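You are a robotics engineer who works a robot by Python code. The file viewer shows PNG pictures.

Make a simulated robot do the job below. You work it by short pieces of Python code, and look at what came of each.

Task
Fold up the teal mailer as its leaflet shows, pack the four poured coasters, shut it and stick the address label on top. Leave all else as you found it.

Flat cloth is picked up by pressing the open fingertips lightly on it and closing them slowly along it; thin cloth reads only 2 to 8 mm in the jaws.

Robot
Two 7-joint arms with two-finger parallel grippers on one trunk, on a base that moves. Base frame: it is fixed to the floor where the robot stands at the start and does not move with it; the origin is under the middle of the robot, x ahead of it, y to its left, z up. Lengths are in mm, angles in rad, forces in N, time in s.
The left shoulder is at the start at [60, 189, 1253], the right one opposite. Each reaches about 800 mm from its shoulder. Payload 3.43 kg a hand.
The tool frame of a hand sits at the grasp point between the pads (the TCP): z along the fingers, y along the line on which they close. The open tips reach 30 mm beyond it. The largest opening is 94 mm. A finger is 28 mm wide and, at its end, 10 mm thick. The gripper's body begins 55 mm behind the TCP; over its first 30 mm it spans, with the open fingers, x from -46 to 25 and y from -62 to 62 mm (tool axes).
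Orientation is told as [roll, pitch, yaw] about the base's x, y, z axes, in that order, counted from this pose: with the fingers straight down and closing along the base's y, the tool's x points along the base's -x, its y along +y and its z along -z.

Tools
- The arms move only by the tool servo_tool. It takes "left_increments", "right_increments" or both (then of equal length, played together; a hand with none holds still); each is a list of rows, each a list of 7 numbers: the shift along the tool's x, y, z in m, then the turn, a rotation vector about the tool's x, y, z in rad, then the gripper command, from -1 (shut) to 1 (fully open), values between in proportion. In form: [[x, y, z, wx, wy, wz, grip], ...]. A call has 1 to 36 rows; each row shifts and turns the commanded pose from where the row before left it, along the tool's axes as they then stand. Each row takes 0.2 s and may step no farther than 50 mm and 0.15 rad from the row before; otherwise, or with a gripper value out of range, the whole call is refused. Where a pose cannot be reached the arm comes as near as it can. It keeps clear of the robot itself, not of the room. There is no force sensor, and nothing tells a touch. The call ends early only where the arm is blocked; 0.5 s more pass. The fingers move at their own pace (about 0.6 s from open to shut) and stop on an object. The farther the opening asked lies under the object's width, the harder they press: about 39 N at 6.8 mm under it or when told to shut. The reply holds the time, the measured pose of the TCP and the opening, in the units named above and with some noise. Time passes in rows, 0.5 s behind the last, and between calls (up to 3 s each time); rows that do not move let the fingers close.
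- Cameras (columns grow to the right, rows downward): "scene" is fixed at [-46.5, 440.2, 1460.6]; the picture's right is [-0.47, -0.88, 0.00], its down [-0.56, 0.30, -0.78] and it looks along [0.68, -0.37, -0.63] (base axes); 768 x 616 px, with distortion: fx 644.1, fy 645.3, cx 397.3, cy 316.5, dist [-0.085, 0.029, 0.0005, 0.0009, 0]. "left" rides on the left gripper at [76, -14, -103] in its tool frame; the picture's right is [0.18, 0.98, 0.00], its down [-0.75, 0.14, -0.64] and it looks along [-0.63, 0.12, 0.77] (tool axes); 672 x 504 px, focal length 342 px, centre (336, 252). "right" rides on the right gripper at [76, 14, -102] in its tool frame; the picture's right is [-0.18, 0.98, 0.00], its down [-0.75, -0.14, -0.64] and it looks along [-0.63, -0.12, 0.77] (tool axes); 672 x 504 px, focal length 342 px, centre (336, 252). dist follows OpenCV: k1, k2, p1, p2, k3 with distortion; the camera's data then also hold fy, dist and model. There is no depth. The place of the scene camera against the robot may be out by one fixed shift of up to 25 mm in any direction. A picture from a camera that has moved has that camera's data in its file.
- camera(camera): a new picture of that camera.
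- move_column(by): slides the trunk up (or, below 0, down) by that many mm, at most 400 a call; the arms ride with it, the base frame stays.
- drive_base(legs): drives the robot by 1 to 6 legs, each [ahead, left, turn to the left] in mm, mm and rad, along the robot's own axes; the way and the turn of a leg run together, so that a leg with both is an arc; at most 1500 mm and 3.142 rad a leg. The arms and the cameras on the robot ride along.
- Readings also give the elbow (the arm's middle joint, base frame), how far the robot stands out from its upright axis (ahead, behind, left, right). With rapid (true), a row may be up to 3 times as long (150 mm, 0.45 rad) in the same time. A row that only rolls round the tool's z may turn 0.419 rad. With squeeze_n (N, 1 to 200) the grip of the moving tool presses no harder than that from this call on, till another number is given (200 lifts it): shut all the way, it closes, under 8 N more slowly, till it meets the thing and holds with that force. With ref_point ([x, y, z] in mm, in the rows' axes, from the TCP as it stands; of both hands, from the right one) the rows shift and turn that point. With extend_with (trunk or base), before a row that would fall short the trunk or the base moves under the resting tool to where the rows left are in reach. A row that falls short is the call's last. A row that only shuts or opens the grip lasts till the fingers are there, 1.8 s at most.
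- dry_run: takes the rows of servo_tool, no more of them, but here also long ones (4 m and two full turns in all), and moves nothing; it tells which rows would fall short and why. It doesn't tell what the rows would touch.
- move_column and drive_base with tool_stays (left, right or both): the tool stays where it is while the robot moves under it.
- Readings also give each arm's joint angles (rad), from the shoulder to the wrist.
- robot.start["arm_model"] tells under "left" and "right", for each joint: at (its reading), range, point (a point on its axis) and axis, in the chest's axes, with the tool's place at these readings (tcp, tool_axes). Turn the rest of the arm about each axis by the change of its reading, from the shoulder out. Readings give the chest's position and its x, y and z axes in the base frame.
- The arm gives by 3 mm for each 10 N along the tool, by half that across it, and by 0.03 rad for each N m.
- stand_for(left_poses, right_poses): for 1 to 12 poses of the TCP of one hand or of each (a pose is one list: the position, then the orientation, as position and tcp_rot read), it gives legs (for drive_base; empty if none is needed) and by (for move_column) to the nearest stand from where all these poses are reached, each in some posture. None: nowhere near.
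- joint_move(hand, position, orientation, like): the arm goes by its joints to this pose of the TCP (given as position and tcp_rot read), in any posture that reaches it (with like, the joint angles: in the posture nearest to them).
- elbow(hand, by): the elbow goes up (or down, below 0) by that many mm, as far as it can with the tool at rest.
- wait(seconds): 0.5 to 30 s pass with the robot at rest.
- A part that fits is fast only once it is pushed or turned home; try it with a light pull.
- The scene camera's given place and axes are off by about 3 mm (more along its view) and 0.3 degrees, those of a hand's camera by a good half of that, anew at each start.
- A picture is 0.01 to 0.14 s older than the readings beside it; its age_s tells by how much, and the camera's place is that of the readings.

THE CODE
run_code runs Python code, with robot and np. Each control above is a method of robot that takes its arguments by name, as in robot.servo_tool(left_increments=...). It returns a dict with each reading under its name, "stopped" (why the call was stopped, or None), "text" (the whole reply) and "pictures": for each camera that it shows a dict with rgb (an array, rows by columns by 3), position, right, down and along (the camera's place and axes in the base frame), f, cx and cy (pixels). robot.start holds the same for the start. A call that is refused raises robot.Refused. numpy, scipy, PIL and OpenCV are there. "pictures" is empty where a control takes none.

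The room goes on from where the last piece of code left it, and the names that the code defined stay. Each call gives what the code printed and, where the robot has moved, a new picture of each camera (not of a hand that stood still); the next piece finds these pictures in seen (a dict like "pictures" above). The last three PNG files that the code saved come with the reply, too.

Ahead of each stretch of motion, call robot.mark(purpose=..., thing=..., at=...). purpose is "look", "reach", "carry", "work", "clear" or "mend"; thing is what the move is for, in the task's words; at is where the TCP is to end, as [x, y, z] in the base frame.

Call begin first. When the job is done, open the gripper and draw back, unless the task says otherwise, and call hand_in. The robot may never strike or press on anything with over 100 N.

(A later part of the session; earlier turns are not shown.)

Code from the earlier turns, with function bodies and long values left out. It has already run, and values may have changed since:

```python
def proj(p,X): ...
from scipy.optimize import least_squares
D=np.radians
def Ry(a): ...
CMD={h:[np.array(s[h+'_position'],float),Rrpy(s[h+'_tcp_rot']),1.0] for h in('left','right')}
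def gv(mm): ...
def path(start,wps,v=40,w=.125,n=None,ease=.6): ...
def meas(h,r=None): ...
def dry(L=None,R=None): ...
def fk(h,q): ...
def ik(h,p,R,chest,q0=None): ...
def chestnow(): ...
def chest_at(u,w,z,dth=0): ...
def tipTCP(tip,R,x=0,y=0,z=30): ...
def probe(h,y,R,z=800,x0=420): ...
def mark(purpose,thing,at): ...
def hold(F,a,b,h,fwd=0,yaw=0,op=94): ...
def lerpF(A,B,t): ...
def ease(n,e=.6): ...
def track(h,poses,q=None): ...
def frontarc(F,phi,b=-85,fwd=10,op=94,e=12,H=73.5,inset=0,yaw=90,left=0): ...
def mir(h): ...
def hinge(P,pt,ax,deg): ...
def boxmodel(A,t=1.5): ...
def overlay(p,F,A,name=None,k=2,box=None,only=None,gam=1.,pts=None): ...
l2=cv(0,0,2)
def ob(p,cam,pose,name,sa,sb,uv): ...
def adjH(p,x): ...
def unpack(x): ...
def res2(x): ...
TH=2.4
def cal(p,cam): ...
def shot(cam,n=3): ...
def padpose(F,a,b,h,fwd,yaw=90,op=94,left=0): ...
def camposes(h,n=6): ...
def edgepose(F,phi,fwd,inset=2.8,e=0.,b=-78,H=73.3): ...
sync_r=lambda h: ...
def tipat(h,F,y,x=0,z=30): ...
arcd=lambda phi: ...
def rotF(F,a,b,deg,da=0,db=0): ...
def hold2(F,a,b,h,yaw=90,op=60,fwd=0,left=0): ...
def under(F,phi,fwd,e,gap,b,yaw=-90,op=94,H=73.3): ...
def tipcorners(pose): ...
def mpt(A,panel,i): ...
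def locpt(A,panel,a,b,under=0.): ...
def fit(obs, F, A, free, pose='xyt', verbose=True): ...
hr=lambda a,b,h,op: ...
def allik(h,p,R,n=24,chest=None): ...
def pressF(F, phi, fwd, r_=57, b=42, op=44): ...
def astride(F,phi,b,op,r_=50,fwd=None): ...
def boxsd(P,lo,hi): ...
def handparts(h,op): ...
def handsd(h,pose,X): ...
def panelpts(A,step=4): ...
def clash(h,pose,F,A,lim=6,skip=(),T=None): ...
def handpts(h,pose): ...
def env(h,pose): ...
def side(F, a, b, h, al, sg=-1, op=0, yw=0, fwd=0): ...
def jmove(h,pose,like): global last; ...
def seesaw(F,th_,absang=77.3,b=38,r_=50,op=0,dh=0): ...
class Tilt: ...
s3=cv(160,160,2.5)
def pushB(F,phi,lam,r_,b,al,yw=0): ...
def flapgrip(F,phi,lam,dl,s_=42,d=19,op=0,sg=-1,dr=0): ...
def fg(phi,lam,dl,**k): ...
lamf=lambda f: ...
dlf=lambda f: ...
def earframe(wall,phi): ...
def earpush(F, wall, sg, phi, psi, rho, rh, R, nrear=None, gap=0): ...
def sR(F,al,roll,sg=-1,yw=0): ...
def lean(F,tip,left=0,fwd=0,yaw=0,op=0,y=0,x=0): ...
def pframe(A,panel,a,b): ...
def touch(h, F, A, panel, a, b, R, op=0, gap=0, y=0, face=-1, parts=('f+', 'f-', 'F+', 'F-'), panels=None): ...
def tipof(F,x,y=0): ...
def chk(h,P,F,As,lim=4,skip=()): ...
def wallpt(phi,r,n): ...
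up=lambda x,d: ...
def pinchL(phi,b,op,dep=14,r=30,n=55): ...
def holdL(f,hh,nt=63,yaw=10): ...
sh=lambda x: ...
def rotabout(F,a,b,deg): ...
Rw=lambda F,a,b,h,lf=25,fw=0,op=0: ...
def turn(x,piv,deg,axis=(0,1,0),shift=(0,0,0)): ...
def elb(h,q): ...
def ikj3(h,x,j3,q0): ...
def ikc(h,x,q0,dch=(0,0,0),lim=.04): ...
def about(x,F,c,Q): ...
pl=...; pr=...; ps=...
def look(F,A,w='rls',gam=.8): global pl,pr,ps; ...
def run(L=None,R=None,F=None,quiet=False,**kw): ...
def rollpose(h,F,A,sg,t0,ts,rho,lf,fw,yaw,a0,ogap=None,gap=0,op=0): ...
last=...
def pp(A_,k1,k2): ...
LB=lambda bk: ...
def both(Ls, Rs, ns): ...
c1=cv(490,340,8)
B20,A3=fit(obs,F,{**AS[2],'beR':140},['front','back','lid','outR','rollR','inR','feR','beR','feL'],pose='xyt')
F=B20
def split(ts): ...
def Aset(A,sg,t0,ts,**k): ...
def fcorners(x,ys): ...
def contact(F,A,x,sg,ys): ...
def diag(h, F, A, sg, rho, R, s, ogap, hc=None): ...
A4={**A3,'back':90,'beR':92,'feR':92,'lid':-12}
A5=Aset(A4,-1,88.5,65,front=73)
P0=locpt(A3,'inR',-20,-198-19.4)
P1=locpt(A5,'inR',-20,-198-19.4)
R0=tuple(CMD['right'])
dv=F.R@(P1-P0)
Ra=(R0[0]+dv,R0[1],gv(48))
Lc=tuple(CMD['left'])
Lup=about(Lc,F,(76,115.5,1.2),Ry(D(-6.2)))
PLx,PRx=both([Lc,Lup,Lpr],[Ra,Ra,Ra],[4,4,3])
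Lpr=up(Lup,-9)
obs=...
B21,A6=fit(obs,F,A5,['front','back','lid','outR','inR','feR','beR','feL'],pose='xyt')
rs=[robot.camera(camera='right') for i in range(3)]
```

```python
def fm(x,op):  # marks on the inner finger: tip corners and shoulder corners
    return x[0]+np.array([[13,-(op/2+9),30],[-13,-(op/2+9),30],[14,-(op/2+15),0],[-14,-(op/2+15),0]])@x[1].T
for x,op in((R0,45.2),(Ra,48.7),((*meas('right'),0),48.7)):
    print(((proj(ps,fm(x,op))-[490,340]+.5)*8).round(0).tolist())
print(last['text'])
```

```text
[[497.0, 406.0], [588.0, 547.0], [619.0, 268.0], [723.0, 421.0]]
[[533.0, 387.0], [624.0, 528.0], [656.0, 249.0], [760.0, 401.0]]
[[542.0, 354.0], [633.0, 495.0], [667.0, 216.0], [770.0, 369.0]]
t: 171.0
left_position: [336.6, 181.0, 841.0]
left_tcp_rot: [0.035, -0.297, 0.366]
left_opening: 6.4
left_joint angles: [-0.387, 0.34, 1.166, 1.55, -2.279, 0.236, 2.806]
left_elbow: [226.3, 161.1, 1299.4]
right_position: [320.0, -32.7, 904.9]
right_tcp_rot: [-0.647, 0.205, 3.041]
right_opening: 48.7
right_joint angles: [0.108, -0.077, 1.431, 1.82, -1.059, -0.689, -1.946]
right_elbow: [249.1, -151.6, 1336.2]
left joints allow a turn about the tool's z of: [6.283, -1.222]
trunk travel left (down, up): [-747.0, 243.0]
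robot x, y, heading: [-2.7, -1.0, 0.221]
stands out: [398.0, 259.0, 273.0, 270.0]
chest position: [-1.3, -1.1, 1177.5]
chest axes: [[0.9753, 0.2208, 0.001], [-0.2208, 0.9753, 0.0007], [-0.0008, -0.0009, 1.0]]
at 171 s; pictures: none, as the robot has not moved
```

```python
F=B21
def split(ts):
    r1=np.interp(ts,[0,54,100,140,180],[0,51,84,92,90]);return r1,ts-r1
def diag2(h,F,A,sg,R,ac,rho,ogap=None,op=None,gap=0):
    S='L' if sg>0 else 'R';Rl=F.R.T@R;yo=np.sign(Rl[1,1]*sg);xs=np.sign(Rl[0,0])
    o,ea,eb,n=pframe(A,'in'+S,ac,sg*(198+rho));K=np.array([[xx,-yo*tt,0] for xx in(-13,13) for tt in(0,9)])@Rl.T
    c=o-n*(TH/2+gap+max(0,(K@n).max()))      # middle of the inner finger's pad edge
    t=np.linspace(0,1,75)[:,None];E=[]
    a,b=locpt(A,'front',-76,sg*117),locpt(A,'front',-149.5,sg*117);E.append(a+(b-a)*t-pframe(A,'front',-100,0)[3]*1.2)
    a,b=locpt(A,'out'+S,-77.5,sg*118),locpt(A,'out'+S,-77.5,sg*191);E.append(a+(b-a)*t-pframe(A,'out'+S,0,sg*150)[3]*1.2)
    best=None
    for k,e in enumerate(E):
        Q=(e-c)@Rl;m=Q[:,2]<=0
        if not m.any(): m[-1]=True
        i=np.where(m)[0][(Q[m,1]*yo).argmax()]
        if best is None or Q[i,1]*yo>best[0][1]*yo: best=(Q[i],k,e[i,2],Q[-1,2])
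    q,k,hh,zt=best
    if op is None: op=float(np.clip(q[1]*yo+ogap,0,94))
    return (F.p(c+Rl@[0,yo*op/2,-30]),R,gv(op)),dict(op=round(op,1),ogap=round(op-q[1]*yo,1),edge=['front','out'][k],hc=round(hh),depth=round(-zt),s=round(-xs*q[0]))
A4={**A6,'beR':92,'feR':92}
S2=[(84,30,74,44,15,-205,-40,28,None,50),(84,30,74,44,17,-226,-54,30,None,62),(89,45,74,43,17,-226,-54,30,8,None),(90,58,74,41,17,-226,-54,30,4,None),(90,66,81,38,16,-220,-54,30,0,None),(90,75,88,35,14,-215,-54,30,0,None),(90,100,88,26,10,-214,-54,30,0,None),(90,125,88,18,6,-214,-54,31,0,None),(90,148,88,10,3,-216,-54,33,0,None),(90,166,88,4,0,-218,-54,37,0,None),(90,178,88,0,0,-220,-54,40,0,None)]
KD=[];AD=[]
for t0,ts,ph,lf,fw,yw,ac,rho,og,op in S2:
    A_=Aset(A4,-1,t0,ts,front=ph);x,i=diag2('right',F,A_,-1,F.rot(yw,fw,lf),ac,rho,og,op);KD.append(x);AD.append(A_);print(ts,tipof(F,x),i,contact(F,A_,x,-1,-1),clash('right',x,F,A_,lim=2))
print(track('right',KD).round(2))
```

```text
30 [ -50. -133.   93.] {'op': 50, 'ogap': np.float64(1.1), 'edge': 'front', 'hc': 73, 'depth': -13, 's': 47} (np.float64(0.0), np.float64(-47.7), np.float64(39.9)) []
30 [ -75. -129.   92.] {'op': 62, 'ogap': np.float64(7.5), 'edge': 'front', 'hc': 73, 'depth': -15, 's': 15} (np.float64(0.0), np.float64(-56.4), np.float64(44.2)) []
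45 [ -77. -109.   84.] {'op': 67.2, 'ogap': np.float64(8.0), 'edge': 'front', 'hc': 69, 'depth': 3, 's': 2} (np.float64(0.0), np.float64(-62.6), np.float64(39.2)) []
58 [ -77. -101.   77.] {'op': 66.6, 'ogap': np.float64(4.0), 'edge': 'front', 'hc': 57, 'depth': 13, 's': -6} (np.float64(0.0), np.float64(-62.6), np.float64(39.6)) []
66 [-72. -99.  75.] {'op': 57.2, 'ogap': np.float64(0.0), 'edge': 'front', 'hc': 57, 'depth': 15, 's': -5} (np.float64(0.0), np.float64(-63.6), np.float64(38.8)) [('f+', 'front', 1), ('f+', 'feR', 2)]
75 [-69. -99.  72.] {'op': 53.0, 'ogap': np.float64(0.0), 'edge': 'out', 'hc': 56, 'depth': 16, 's': -8} (np.float64(0.0), np.float64(-43.7), np.float64(22.1)) [('f+', 'feR', 2), ('f+', 'outR', 1)]
100 [-68. -98.  63.] {'op': 50.3, 'ogap': np.float64(0.0), 'edge': 'out', 'hc': 52, 'depth': 21, 's': -5} (np.float64(-0.0), np.float64(-43.4), np.float64(23.0)) [('f+', 'outR', 1)]
125 [ -67. -100.   56.] {'op': 46.2, 'ogap': np.float64(0.0), 'edge': 'out', 'hc': 49, 'depth': 26, 's': -3} (np.float64(-0.0), np.float64(-43.3), np.float64(25.7)) [('f+', 'outR', 1)]
148 [ -66. -103.   48.] {'op': 40.7, 'ogap': np.float64(0.0), 'edge': 'out', 'hc': 45, 'depth': 30, 's': 0} (np.float64(-0.0), np.float64(-43.5), np.float64(29.6)) [('f+', 'outR', 1)]
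166 [ -65. -107.   41.] {'op': 35.0, 'ogap': np.float64(0.0), 'edge': 'out', 'hc': 40, 'depth': 36, 's': 2} (np.float64(0.0), np.float64(-43.8), np.float64(35.6)) [('f+', 'outR', 1), ('f-', 'inR', 2)]
178 [ -64. -111.   36.] {'op': 29.8, 'ogap': np.float64(0.0), 'edge': 'out', 'hc': 40, 'depth': 40, 's': 6} (np.float64(0.0), np.float64(-44.0), np.float64(39.7)) [('f+', 'front', 2), ('F+', 'front', 2), ('F+', 'feR', 2), ('f+', 'outR', 1), ('F+', 'outR', 1), ('F-', 'rollR', 2), ('f-', 'inR', 1), ('F-', 'inR', 1)]
[[ 0.4  0.   1.4  2.  -1.2 -0.9 -1.7  0. ]
 [ 0.4  0.1  1.4  2.1 -1.1 -0.9 -1.5  0. ]
 [ 0.2  0.   1.4  2.  -0.9 -1.  -1.5  0. ]
 [ 0.1  0.   1.5  2.  -0.8 -1.  -1.4  0. ]
 [-0.   0.   1.4  2.  -0.7 -0.9 -1.5  0. ]
 [-0.1 -0.   1.4  2.  -0.7 -0.8 -1.6  0. ]
 [-0.2 -0.   1.3  2.  -0.6 -0.6 -1.5  0. ]
 [-0.3  0.1  1.2  2.  -0.6 -0.4 -1.4  0. ]
 [-0.4  0.1  1.1  1.9 -0.6 -0.2 -1.3  0. ]
 [-0.5  0.3  0.9  1.9 -0.6 -0.1 -1.2  0. ]
 [-0.5  0.3  1.   1.9 -0.6 -0.  -1.2  0. ]]
at 171 s; pictures: none, as the robot has not moved
```

```python
e1,_=diag2('right',F,Aset(A4,-1,86,32),-1,F.rot(-182,14,39),-11,23,op=48)
W=[e1]+KD[:6]
Lp2=up(tuple(CMD['left']),-2.5)
PLx,PRx=both([Lp2]*7,W,[3,4,4,3,3,3,3])
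chk('right',[e1],F,Aset(A4,-1,86,32))
r_=dry(L=PLx,R=PRx)
if 'every row' in r_['text']:
    mark('work','right side wall and front wall of the teal mailer',KD[5][0])
    run(L=PLx,R=PRx,F=F,squeeze_n=32)
    look(F,AD[5],'rs');overlay(ps,F,AD[5],'c.png',k=8,box=(490,340,650,490),gam=.6)
```

```text
[ -12. -135.   90.] op 48 [('f-', 'inR', 2)] (107, 198, 498)
right hand would fall short: row 7, 8, 9, 10, 11, 12, 13, 14, 15, 16 (row 7: the arm would meet the robot's body; short by 9.0 mm and 0.087 rad; the last pose is in reach with the trunk moved by -100.0 mm; with extend_with the robot looks for a place from which the rows are in reach)
at 171 s; pictures: scene
```

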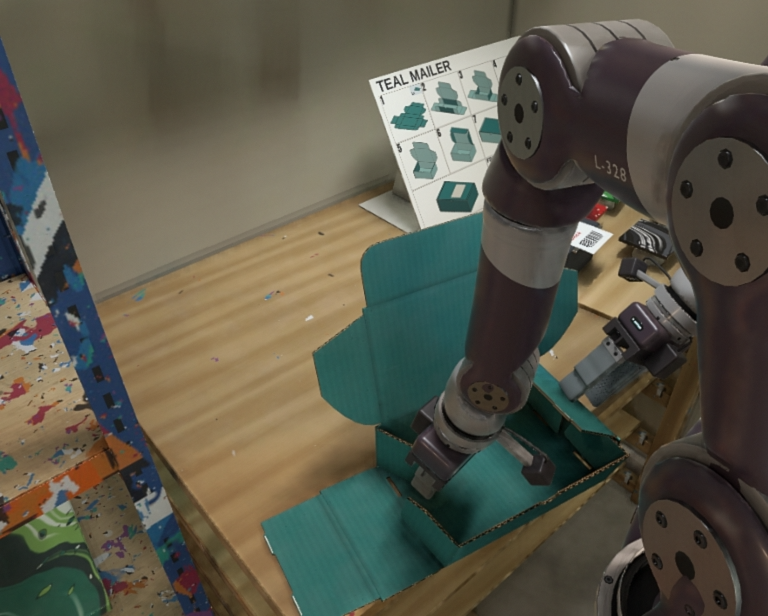

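```python
import io,contextlib
def dryq(L=None,R=None):
    with contextlib.redirect_stdout(io.StringIO()): r_=dry(L=L,R=R)
    return 'OK' if 'every row' in r_['text'] else r_['text'][:150]
def mk(S2):
    KD=[];AD=[];I=[]
    for t0,ts,ph,lf,fw,yw,ac,rho,og,op in S2:
        A_=Aset(A4,-1,t0,ts,front=ph);x,i=diag2('right',F,A_,-1,F.rot(yw,fw,lf),ac,rho,og,op);KD.append(x);AD.append(A_);I.append(i)
    return KD,AD,I
for dl,fw in((0,12),(0,9),(4,9),(8,9),(4,6),(8,6),(12,6),(8,3),(12,3)):
    S2=[(84,30,74,44+dl/2,fw,-205,-40,28,None,50),(84,30,74,44+dl,fw,-226,-54,30,None,62),(89,45,74,43+dl,fw,-226,-54,30,8,None),(90,58,74,41+dl,fw,-226,-54,30,4,None),(90,66,81,38+dl,fw,-220,-54,30,0,None),(90,75,88,35+dl,fw,-215,-54,30,0,None)]
    KD,AD,I=mk(S2);PLx,PRx=both([Lp2]*7,[e1]+KD,[3,4,4,3,3,3,3])
    print(dl,fw,[i['depth'] for i in I],[i['s'] for i in I],dryq(R=PRx))
```

```text
0 12 [-16, -19, 0, 10, 13, 15] [46, 14, 4, -5, -4, -8] right hand would fall short: row 8, 9, 10, 11, 12, 13, 14, 15, 16 (row 8: the arm would meet the robot's body; short by 6.0 mm and 0.07 rad; the last 
0 9 [-19, -21, -2, 8, 11, 14] [45, 14, 4, -3, -3, -7] right hand would fall short: row 10, 11, 12, 13, 14, 15, 16 (row 10: the arm would meet the robot's body; short by 6.0 mm and 0.087 rad; another postu
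4 9 [-17, -19, 1, 10, 13, 16] [44, 12, 3, -6, -5, -8] right hand would fall short: row 10, 11, 12, 13, 14, 15, 16 (row 10: the arm would meet the robot's body; short by 7.0 mm and 0.105 rad; the last pose
8 9 [-16, -15, 5, 12, 15, 18] [44, 10, -2, -9, -7, -11] right hand would fall short: row 10, 11, 12, 13, 14, 15 (row 10: the arm would meet the robot's body; short by 6.0 mm and 0.087 rad; the last pose is 
4 6 [-20, -21, -1, 7, 11, 14] [43, 11, 3, -4, -4, -8] right hand would fall short: row 12, 13, 14, 15 (row 12: the arm would meet the robot's body; short by 6.0 mm and 0.0 rad; another posture of the arm 
8 6 [-19, -18, 3, 9, 12, 16] [43, 9, 0, -7, -6, -10] right hand would fall short: row 12, 13, 14 (row 12: the arm would meet the robot's body; short by 4.0 mm and 0.0 rad; another posture of the arm reac
12 6 [-17, -15, 5, 11, 14, 18] [42, 8, -3, -11, -9, -12] right hand would fall short: row 13, 14, 15 (row 13: the arm would meet the robot's body; short by 9.0 mm and 0.0 rad; another posture of the arm reac
8 3 [-21, -20, 0, 7, 10, 15] [42, 9, 3, -4, -4, -9] OK
12 3 [-20, -17, 2, 9, 12, 17] [41, 7, 1, -7, -8, -11] OK
at 171 s; pictures: scene
```

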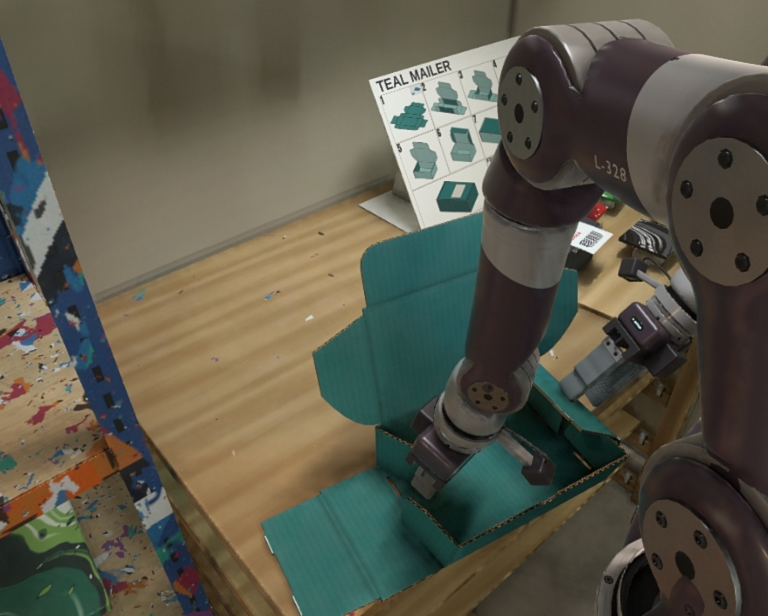

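```python
S2=[(84,30,74,49,6,-203,-38,28,None,50),(84,30,74,53,2,-222,-52,30,None,62),(89,45,74,53,2,-224,-52,30,8,None),(90,61,74,51,2,-224,-52,30,4,None),(90,68,81,48,2,-221,-52,30,0,None),(90,76,88,44,2,-218,-52,30,0,None),
(90,100,88,33,1,-215,-52,30,0,None),(90,125,88,22,0,-214,-52,31,0,None),(90,148,88,12,-1,-216,-52,33,0,None),(90,166,88,4,-1,-218,-52,37,0,None),(90,178,88,0,-1,-220,-52,40,0,None)]
KD,AD,I=mk(S2)
for s_,x,A_,i in zip(S2,KD,AD,I): print(s_[1],tipof(F,x),i,contact(F,A_,x,-1,-1),clash('right',x,F,A_,lim=1))
PLx,PRx=both([Lp2]*12,[e1]+KD,[3,4,4,3,3,3,3,3,3,3,2,2]);print(dryq(L=PLx,R=PRx))
```

```text
30 [ -48. -131.   91.] {'op': 50, 'ogap': np.float64(0.4), 'edge': 'front', 'hc': 73, 'depth': -18, 's': 46} (np.float64(0.0), np.float64(-46.4), np.float64(40.5)) []
30 [ -73. -128.   92.] {'op': 62, 'ogap': np.float64(7.7), 'edge': 'front', 'hc': 73, 'depth': -20, 's': 13} (np.float64(0.0), np.float64(-55.6), np.float64(45.0)) []
45 [ -75. -109.   84.] {'op': 66.7, 'ogap': np.float64(8.0), 'edge': 'front', 'hc': 73, 'depth': 0, 's': 6} (np.float64(-0.0), np.float64(-42.7), np.float64(21.0)) []
61 [ -75. -103.   78.] {'op': 67.0, 'ogap': np.float64(4.0), 'edge': 'front', 'hc': 60, 'depth': 8, 's': -3} (np.float64(0.0), np.float64(-42.7), np.float64(21.5)) []
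68 [ -71. -100.   77.] {'op': 58.4, 'ogap': np.float64(0.0), 'edge': 'front', 'hc': 58, 'depth': 11, 's': -6} (np.float64(0.0), np.float64(-42.2), np.float64(22.2)) []
76 [-69. -99.  75.] {'op': 55.3, 'ogap': np.float64(0.0), 'edge': 'out', 'hc': 55, 'depth': 15, 's': -11} (np.float64(-0.0), np.float64(-41.8), np.float64(22.9)) []
100 [-67. -98.  65.] {'op': 52.5, 'ogap': np.float64(0.0), 'edge': 'out', 'hc': 52, 'depth': 20, 's': -6} (np.float64(-0.0), np.float64(-41.4), np.float64(24.4)) []
125 [ -65. -100.   56.] {'op': 47.9, 'ogap': np.float64(0.0), 'edge': 'out', 'hc': 49, 'depth': 25, 's': -2} (np.float64(-0.0), np.float64(-41.2), np.float64(27.0)) [('f+', 'outR', 1)]
148 [ -64. -103.   48.] {'op': 42.0, 'ogap': np.float64(0.0), 'edge': 'out', 'hc': 46, 'depth': 30, 's': 1} (np.float64(-0.0), np.float64(-41.5), np.float64(30.6)) []
166 [ -63. -107.   41.] {'op': 36.2, 'ogap': np.float64(0.0), 'edge': 'out', 'hc': 41, 'depth': 35, 's': 4} (np.float64(0.0), np.float64(-41.8), np.float64(35.8)) []
178 [ -62. -112.   36.] {'op': 31.5, 'ogap': np.float64(0.0), 'edge': 'out', 'hc': 75, 'depth': 39, 's': 8} (np.float64(0.0), np.float64(-42.0), np.float64(39.9)) [('F+', 'outR', 1)]
OK
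at 171 s; pictures: scene
```

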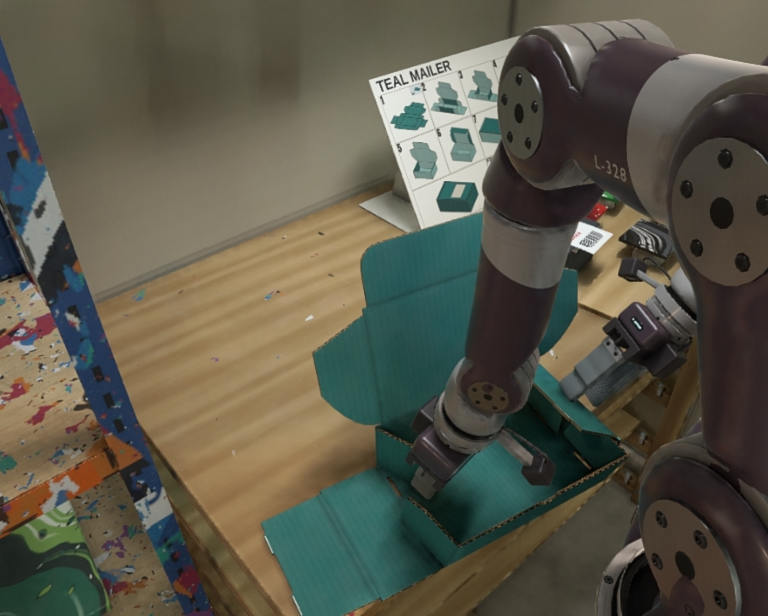

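```python
S2=[(84,30,74,49,6,-203,-38,28,None,50),(84,30,74,53,2,-222,-52,31,None,62),(89,45,74,53,2,-224,-52,31,8,None),(90,62,74,51,2,-222,-52,31,4,None),(90,69,81,48,2,-218,-52,31,0,None),(90,77,88,44,2,-213,-52,31,0,None),
(90,100,88,33,1,-212,-52,31,0,None),(90,125,88,22,0,-213,-52,32,0,None),(90,148,88,12,-1,-215,-52,34,0,None),(90,166,88,4,-1,-218,-52,37,0,None),(90,178,88,0,-1,-220,-52,40,0,None)]
KD,AD,I=mk(S2);print([(i['depth'],i['s']) for i in I])
PLx,PRx=both([Lp2]*7,[e1]+KD[:6],[3,4,4,3,3,3,3]);o=dryq(L=PLx,R=PRx);print(o)
if o=='OK':
    mark('work','right side wall and front wall of the teal mailer',KD[5][0])
    run(L=PLx,R=PRx,F=F,squeeze_n=32)
    look(F,AD[5],'rs');overlay(ps,F,AD[5],'c.png',k=8,box=(490,340,650,490),gam=.6)
```

```text
[(-18, 46), (-20, 13), (1, 6), (9, -2), (13, -4), (16, -7), (21, -3), (26, -1), (31, 2), (35, 4), (39, 8)]
OK
left at [10.2 76.8 39.7] err [-1.5 -1.9  6.2] rot err mrad [ 2.5 -9.1 -1. ] open 6.2 q [-0.39, 0.28, 1.24, 1.5, -2.19, 0.22, 2.72]
right at [ -68.5 -121.5   97.7] err [ 0.2 -1.4  3.8] rot err mrad [ 7.4 -7.4 -4.5] open 58.2 q [0.18, 0.22, 1.23, 1.96, -1.25, -0.83, -1.4]
at 176 s; pictures: scene, right, b.png, a.png, c.png
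```

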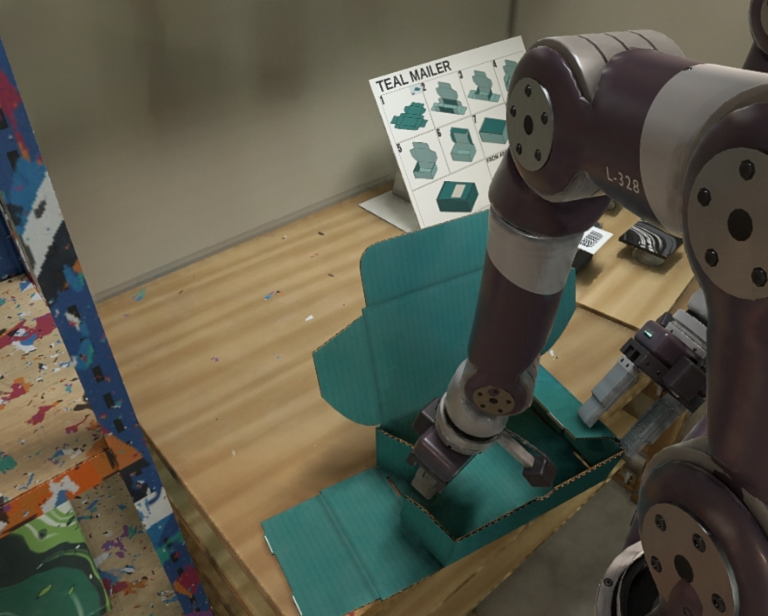

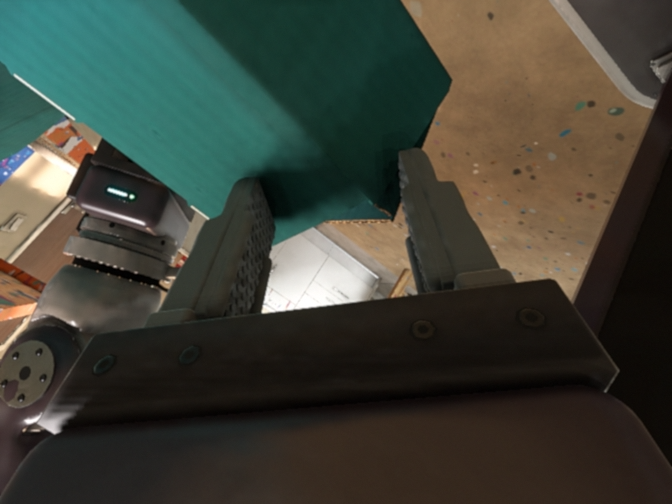

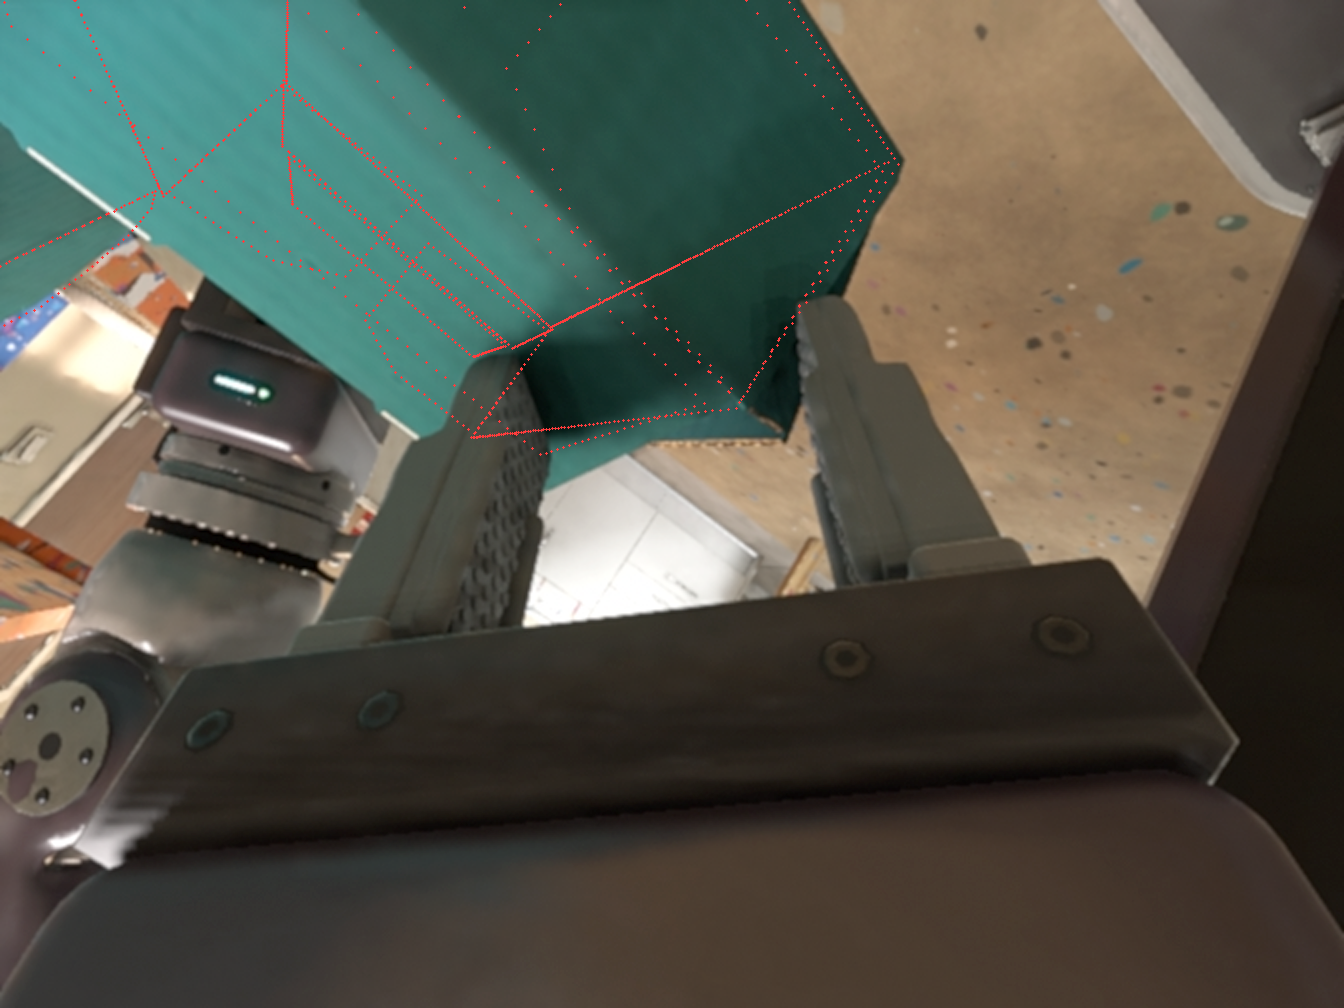

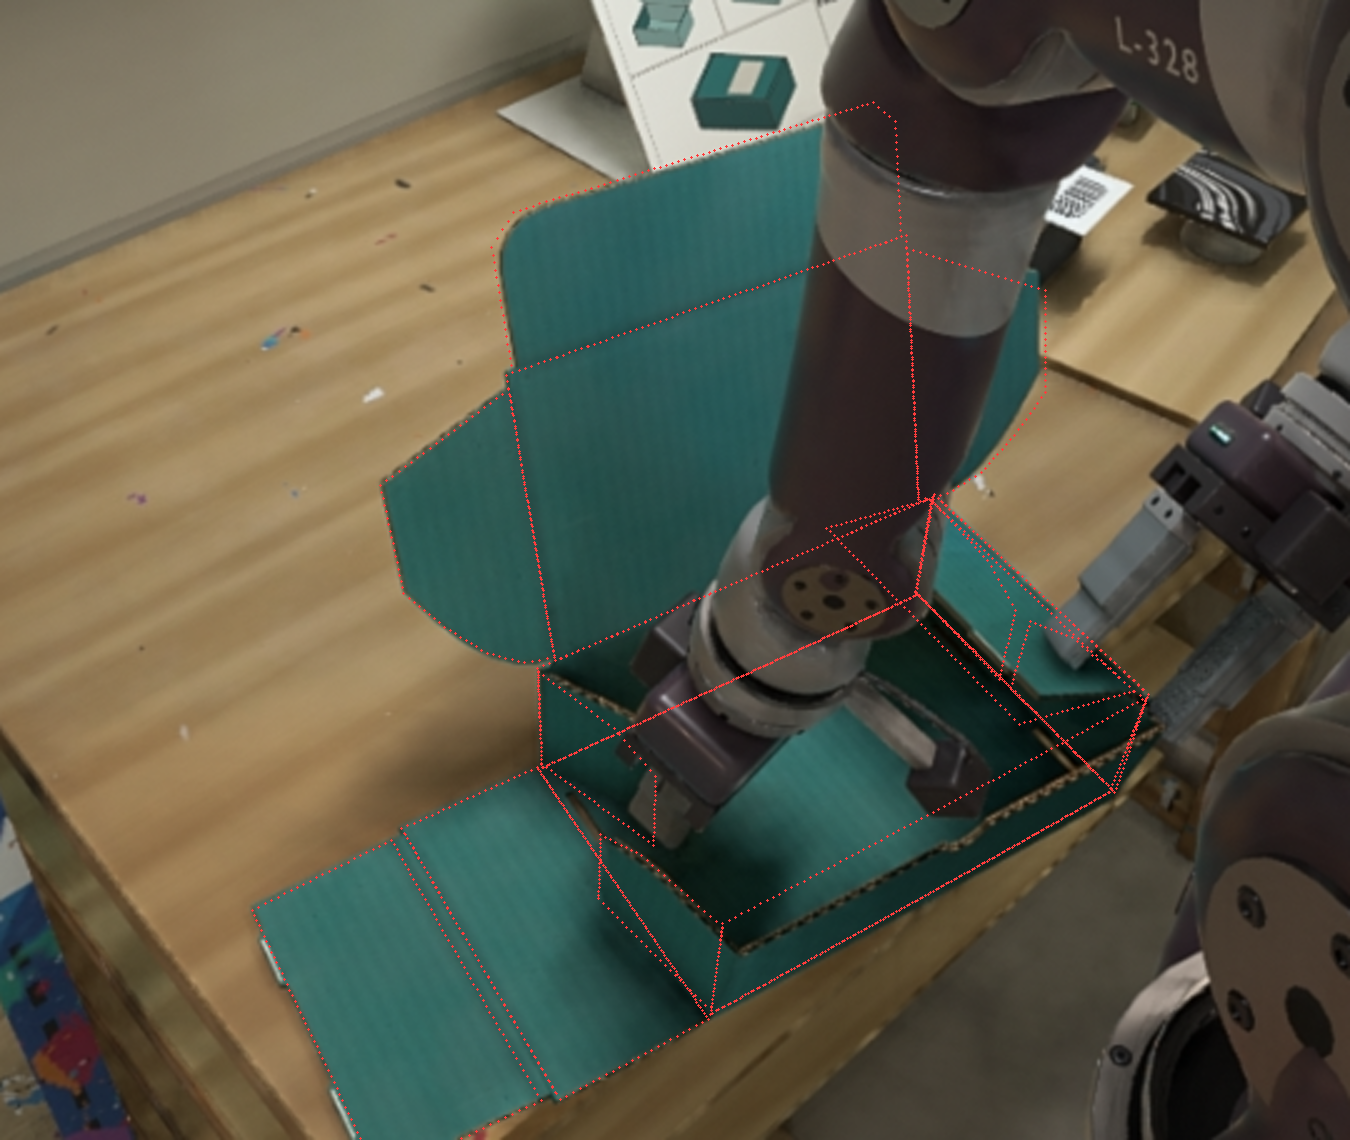

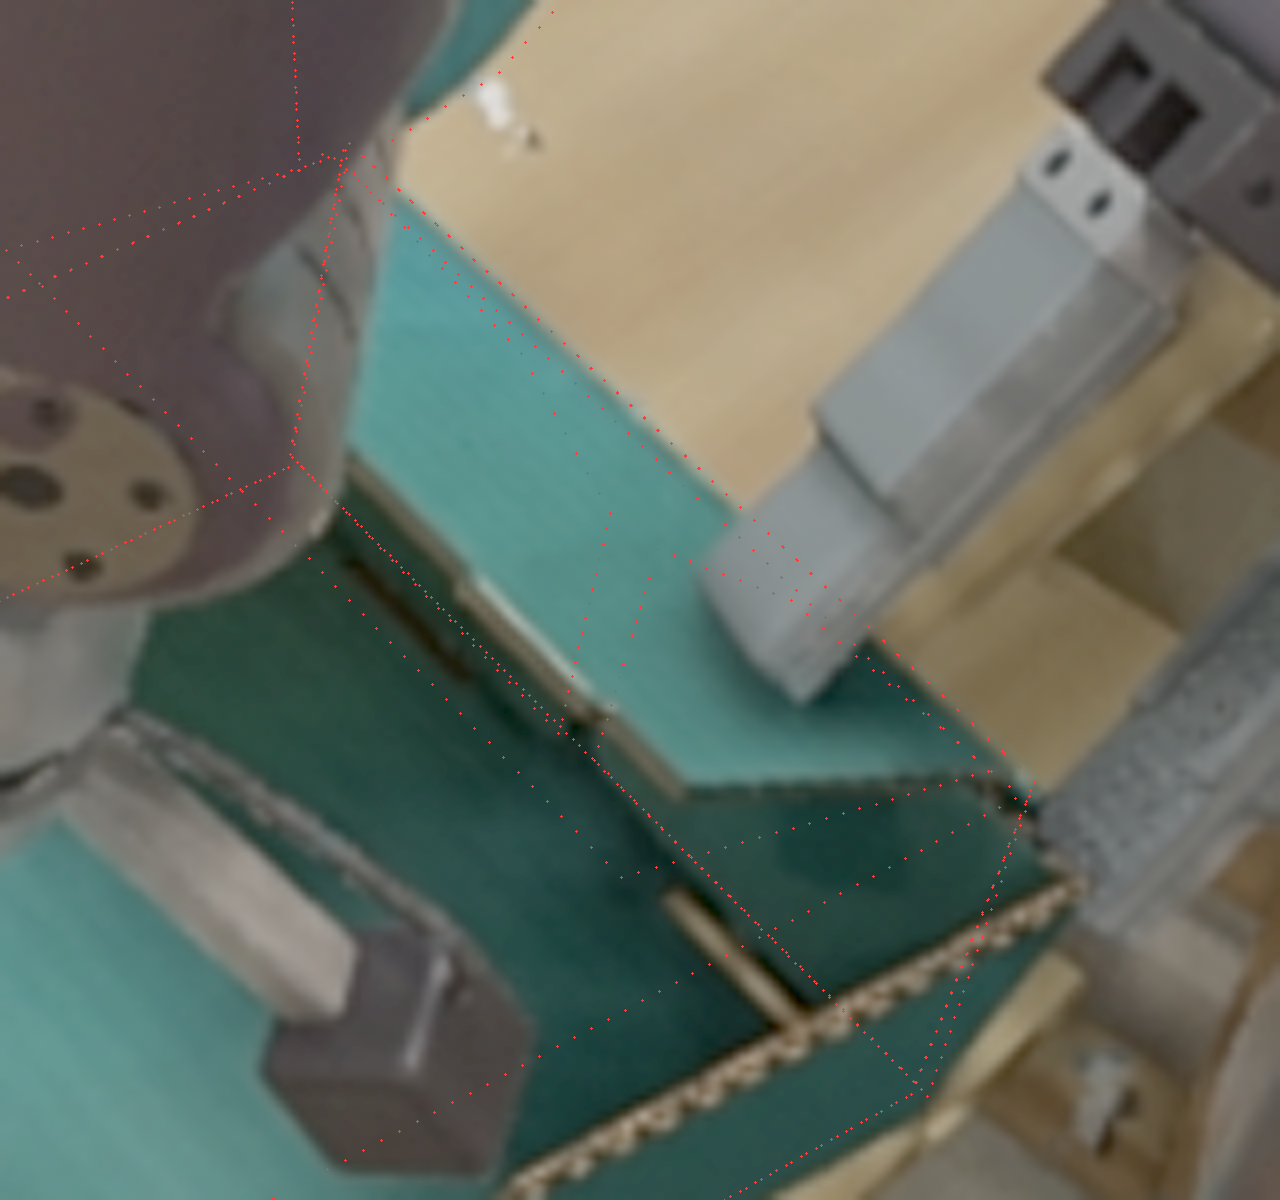

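```python
obs=[(ps,'inR',-70.5,-269.5,c1(683,795)),(ps,'inR',-27,-272,c1(465,590)),(ps,'inR',-53,-272,c1(585,715)),(ps,'front',-149.5,-116,c1(1085,882)),
(ps,'floor',53,-111.5,c1(350,563)),(ps,'floor',27,-111.5,c1(470,678)),(ps,'floor',-27,-111.5,c1(675,895)),
(ps,'inL',70.5,269.5,s3(252,911)),(ps,'outL',77.5,191,s3(399,829)),(ps,'outL',-77.5,191,s3(561,1101)),(ps,'front',-149.5,116,s3(742,951)),
(pr,'inR',27,-272,l2(148,238)),(pr,'inR',53,-272,l2(27,149)),(pr,'inR',-27,-272,l2(383,412)),(pr,'outR',-77.5,-118,l2(903,160)),(pr,'front',-149.5,-116,l2(786,440)),(pr,'outR',-77.5,-191,l2(745,405))]
B22,A7=fit(obs,F,{**AD[5],'inR':5},['front','outR','rollR'],pose='all')
B22,A7=fit(obs,F,{**AD[5],'inR':5},['front','outR','rollR'],pose='xyt')
xm=(*meas('right'),gv(57))
print(contact(B22,A7,xm,-1,-1),contact(B22,A7,tuple(CMD['right']),-1,-1),clash('right',xm,B22,A7,lim=3))
overlay(pr,B22,A7,'b.png',k=5,box=(220,60,490,290),gam=.5,only=['front','feR','outR','inR','rollR'])
overlay(pr,None,None,'a.png',k=5,box=(220,60,490,290),gam=.45)
overlay(ps,None,None,'c.png',k=10,box=(520,390,640,490),gam=.4)
```

```text
shift [-0.  -0.6 -1.4] rot [-0.2 -0.2 -0.3] {'front': np.float64(77.2), 'outR': np.float64(89.9), 'rollR': np.float64(57.3)} res [ 0.3 -2.   0.  -2.6  0.4 -2.7  1.7 -1.1  1.   0.4 -1.6 -1.2  0.2 -0.3
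  0.5 -0.6  1.5 -0.3 -0.7 -0.4 -0.6  1.6  5.8  3.8  1.2 -0.  -3.9 -3.2
 -0.3  0.6 -0.4 -0.1  0.1 -2.5]
shift [-0.5 -0.6 -0. ] rot [ 0. -0.  0.] {'front': np.float64(77.2), 'outR': np.float64(89.6), 'rollR': np.float64(58.5)} res [ 0.6 -2.6  0.1 -2.9  0.6 -3.2  2.2 -2.3  0.9  0.  -1.5 -1.7  0.4 -0.9
  0.5 -0.4  1.6 -0.2  0.2 -0.6  0.5  0.6  5.4  3.3  1.  -0.6 -4.4 -3.2
 -1.   2.1 -1.4  1.7 -0.6 -0.8]
(np.float64(-3.2), np.float64(-40.3), np.float64(25.8)) (np.float64(-7.6), np.float64(-40.6), np.float64(25.3)) [('f+', 'front', -1), ('f+', 'feR', -2), ('f+', 'outR', 0), ('f-', 'inR', 0)]
at 176 s; pictures: b.png, a.png, c.png
```

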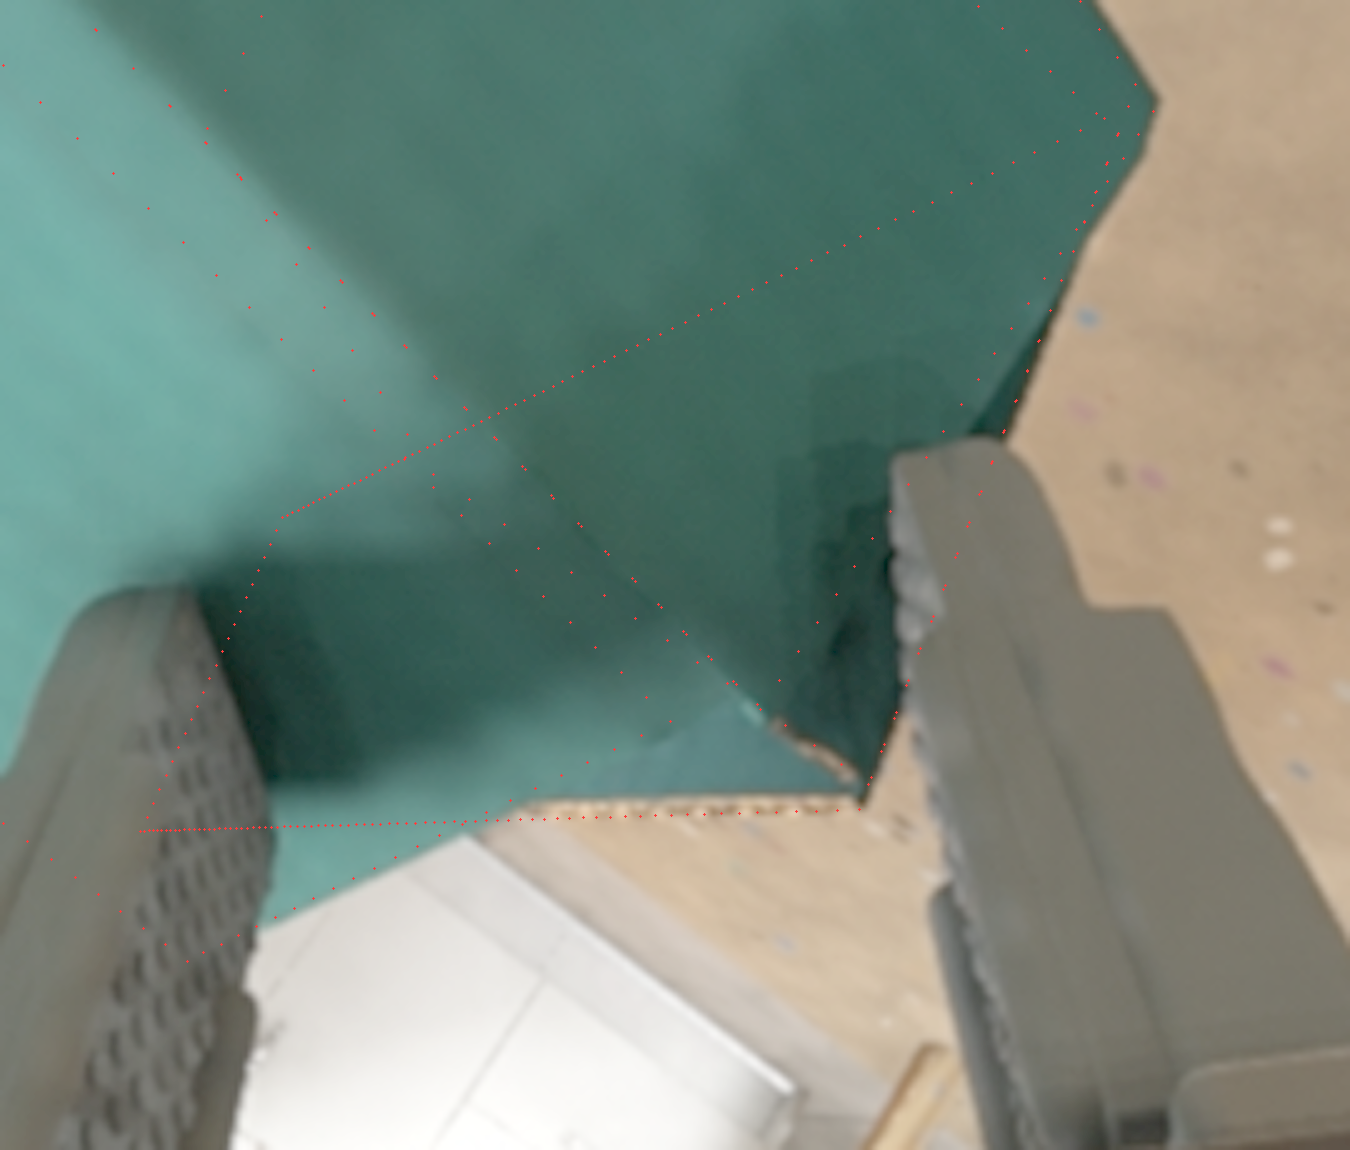

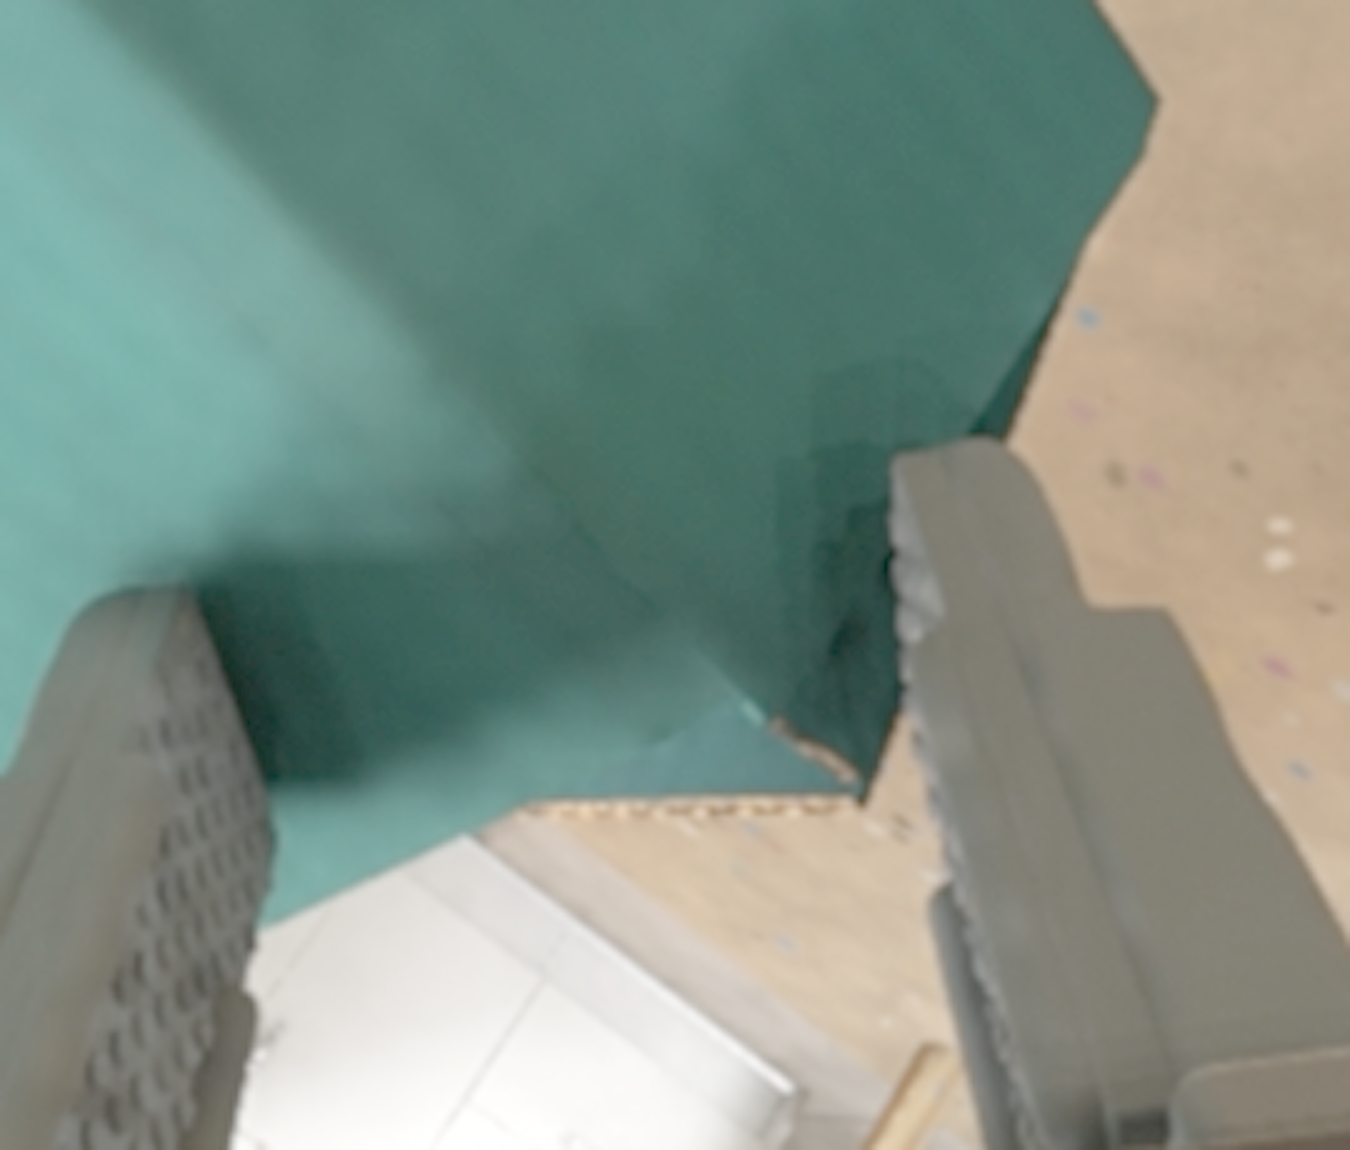

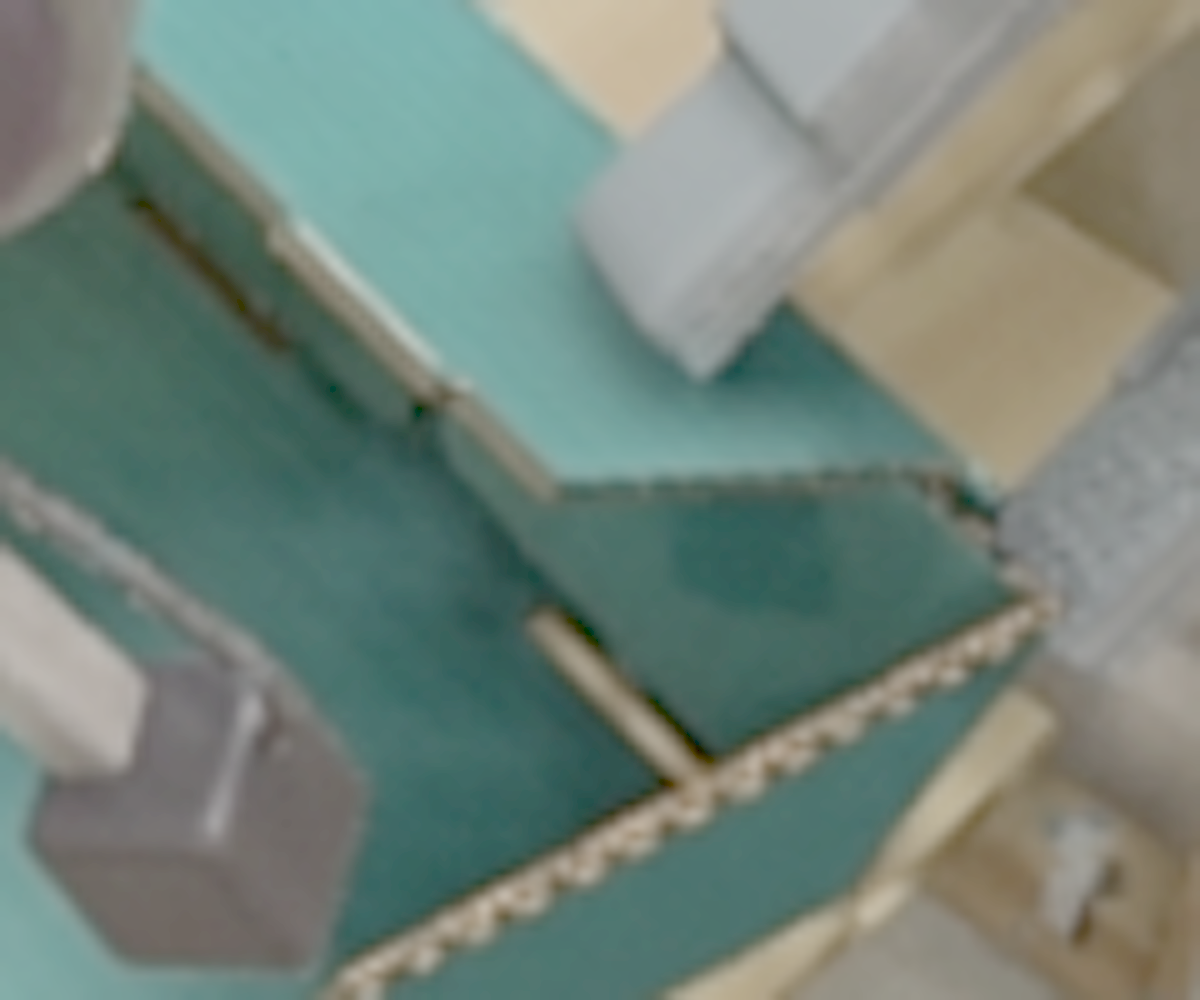

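```python
F=B22
xm=(*meas('right'),gv(57));print('cmd op',(CMD['right'][2]+1)*47)
def tp(x,q): return F.inv(x[0]+x[1]@np.array(q))
op=57
print('inner',tp(xm,[11,-op/2-1,28.5]),'outer edge',[tp(xm,[xx,op/2,28.5]).round(1) for xx in(-12,-6,0,6,12)])
print('crease',[ (locpt(A7,'front',-76-r,-116)+[-1.2,-1.2,0]).round(1) for r in(45,50,55,60)])
def twopt(F,Pi,Po,xi,xo,fw,x0=(-213,40,55),yo=1):
    # inner fingertip corner (tool x=xi) at Pi, outer tip edge (tool x=xo) at Po
    def f(v):
        R=F.R.T@F.rot(v[0],fw,v[1]);return R@np.array([xi-xo,-yo*(v[2]+1),0])-(Pi-Po)
    v=least_squares(f,x0).x;R=F.rot(v[0],fw,v[1]);return (F.p(Po)-R@np.array([xo,yo*v[2]/2,28.5]),R,gv(v[2])),v.round(1)
def onpanel(A,sg,a,rho,gap=0):
    o,ea,eb,n=pframe(A,'in'+('L' if sg>0 else 'R'),a,sg*(198+rho));return o-n*(TH/2+gap)
def crease(ph,r,sg=-1): return locpt({'front':ph},'front',-76-r,sg*116)+[-1.2,sg*1.2,0]
S3=[(55,77,-40,25,54,1),(54,82,-36,25,54,1),(56,87,-32,25,54,1),(75,89,-32,25,54,1),(100,90,-32,25,54,1),(125,90,-32,26,53,0),(148,90,-34,29,49,-1),(166,90,-38,34,41,-1),(179,90,-42,38,36,-1)]
KE=[];AE=[]
for ts,ph,a,rho,r,fw in S3:
    A_=Aset(A4,-1,90,ts,front=min(ph,88));x,v=twopt(F,onpanel(A_,-1,a,rho),crease(ph,r),11,3,fw);KE.append(x);AE.append(A_);print(ts,v,tipof(F,x),clash('right',x,F,A_,lim=1))
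PLx,PRx=both([Lp2]*9,KE,[2,2,2,3,3,3,3,2,2]);print(dryq(R=PRx))
```

```text
cmd op 57.538171683799774
inner [-41.5 -88.3  91.3] outer edge [array([ -92.3, -112.6,   64.4]), array([ -87.3, -115.1,   62.3]), array([ -82.2, -117.5,   60.1]), array([ -77.2, -120. ,   58. ]), array([ -72.2, -122.5,   55.9])]
crease [array([ -87.2, -117.2,   46.3]), array([ -88.3, -117.2,   51.2]), array([ -89.4, -117.2,   56. ]), array([ -90.5, -117.2,   60.9])]
55 [-219.7   57.5   66.6] [ -70. -101.   78.] [('f+', 'feR', 1)]
54 [-219.6   57.6   65.8] [ -66. -102.   78.] [('f+', 'feR', 0), ('f-', 'inR', 1)]
56 [-219.5   56.    64.8] [ -62. -101.   78.] [('f+', 'feR', 1), ('f+', 'outR', 0)]
75 [-220.5   43.9   60.6] [-61. -98.  73.] [('f+', 'feR', 0), ('f+', 'outR', 0)]
100 [-224.1   26.8   55.7] [-60. -97.  65.] [('f+', 'front', 1), ('f+', 'feR', 0), ('f+', 'outR', -1)]
125 [-228.9   12.4   52. ] [-60. -98.  58.] [('f+', 'front', 0), ('f+', 'feR', 0), ('f+', 'outR', -1)]
148 [-233.     1.5   47.1] [ -60. -101.   50.] [('f+', 'front', 0), ('f+', 'feR', 0), ('f+', 'outR', -1), ('f-', 'inR', -1)]
166 [-237.4   -0.4   40.4] [ -62. -104.   42.] [('f+', 'front', -1), ('F+', 'front', -1), ('f+', 'feR', -1), ('F+', 'feR', 0), ('f+', 'outR', -1), ('F+', 'outR', -1)]
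179 [-244.3   -2.6   34.2] [ -63. -107.   36.] [('f+', 'front', -1), ('F+', 'front', -2), ('f+', 'feR', -1), ('F+', 'feR', -2), ('f+', 'outR', -1), ('F+', 'outR', -2), ('F-', 'rollR', 0), ('f-', 'inR', 0), ('F-', 'inR', 0)]
OK
at 176 s; pictures: scene
```

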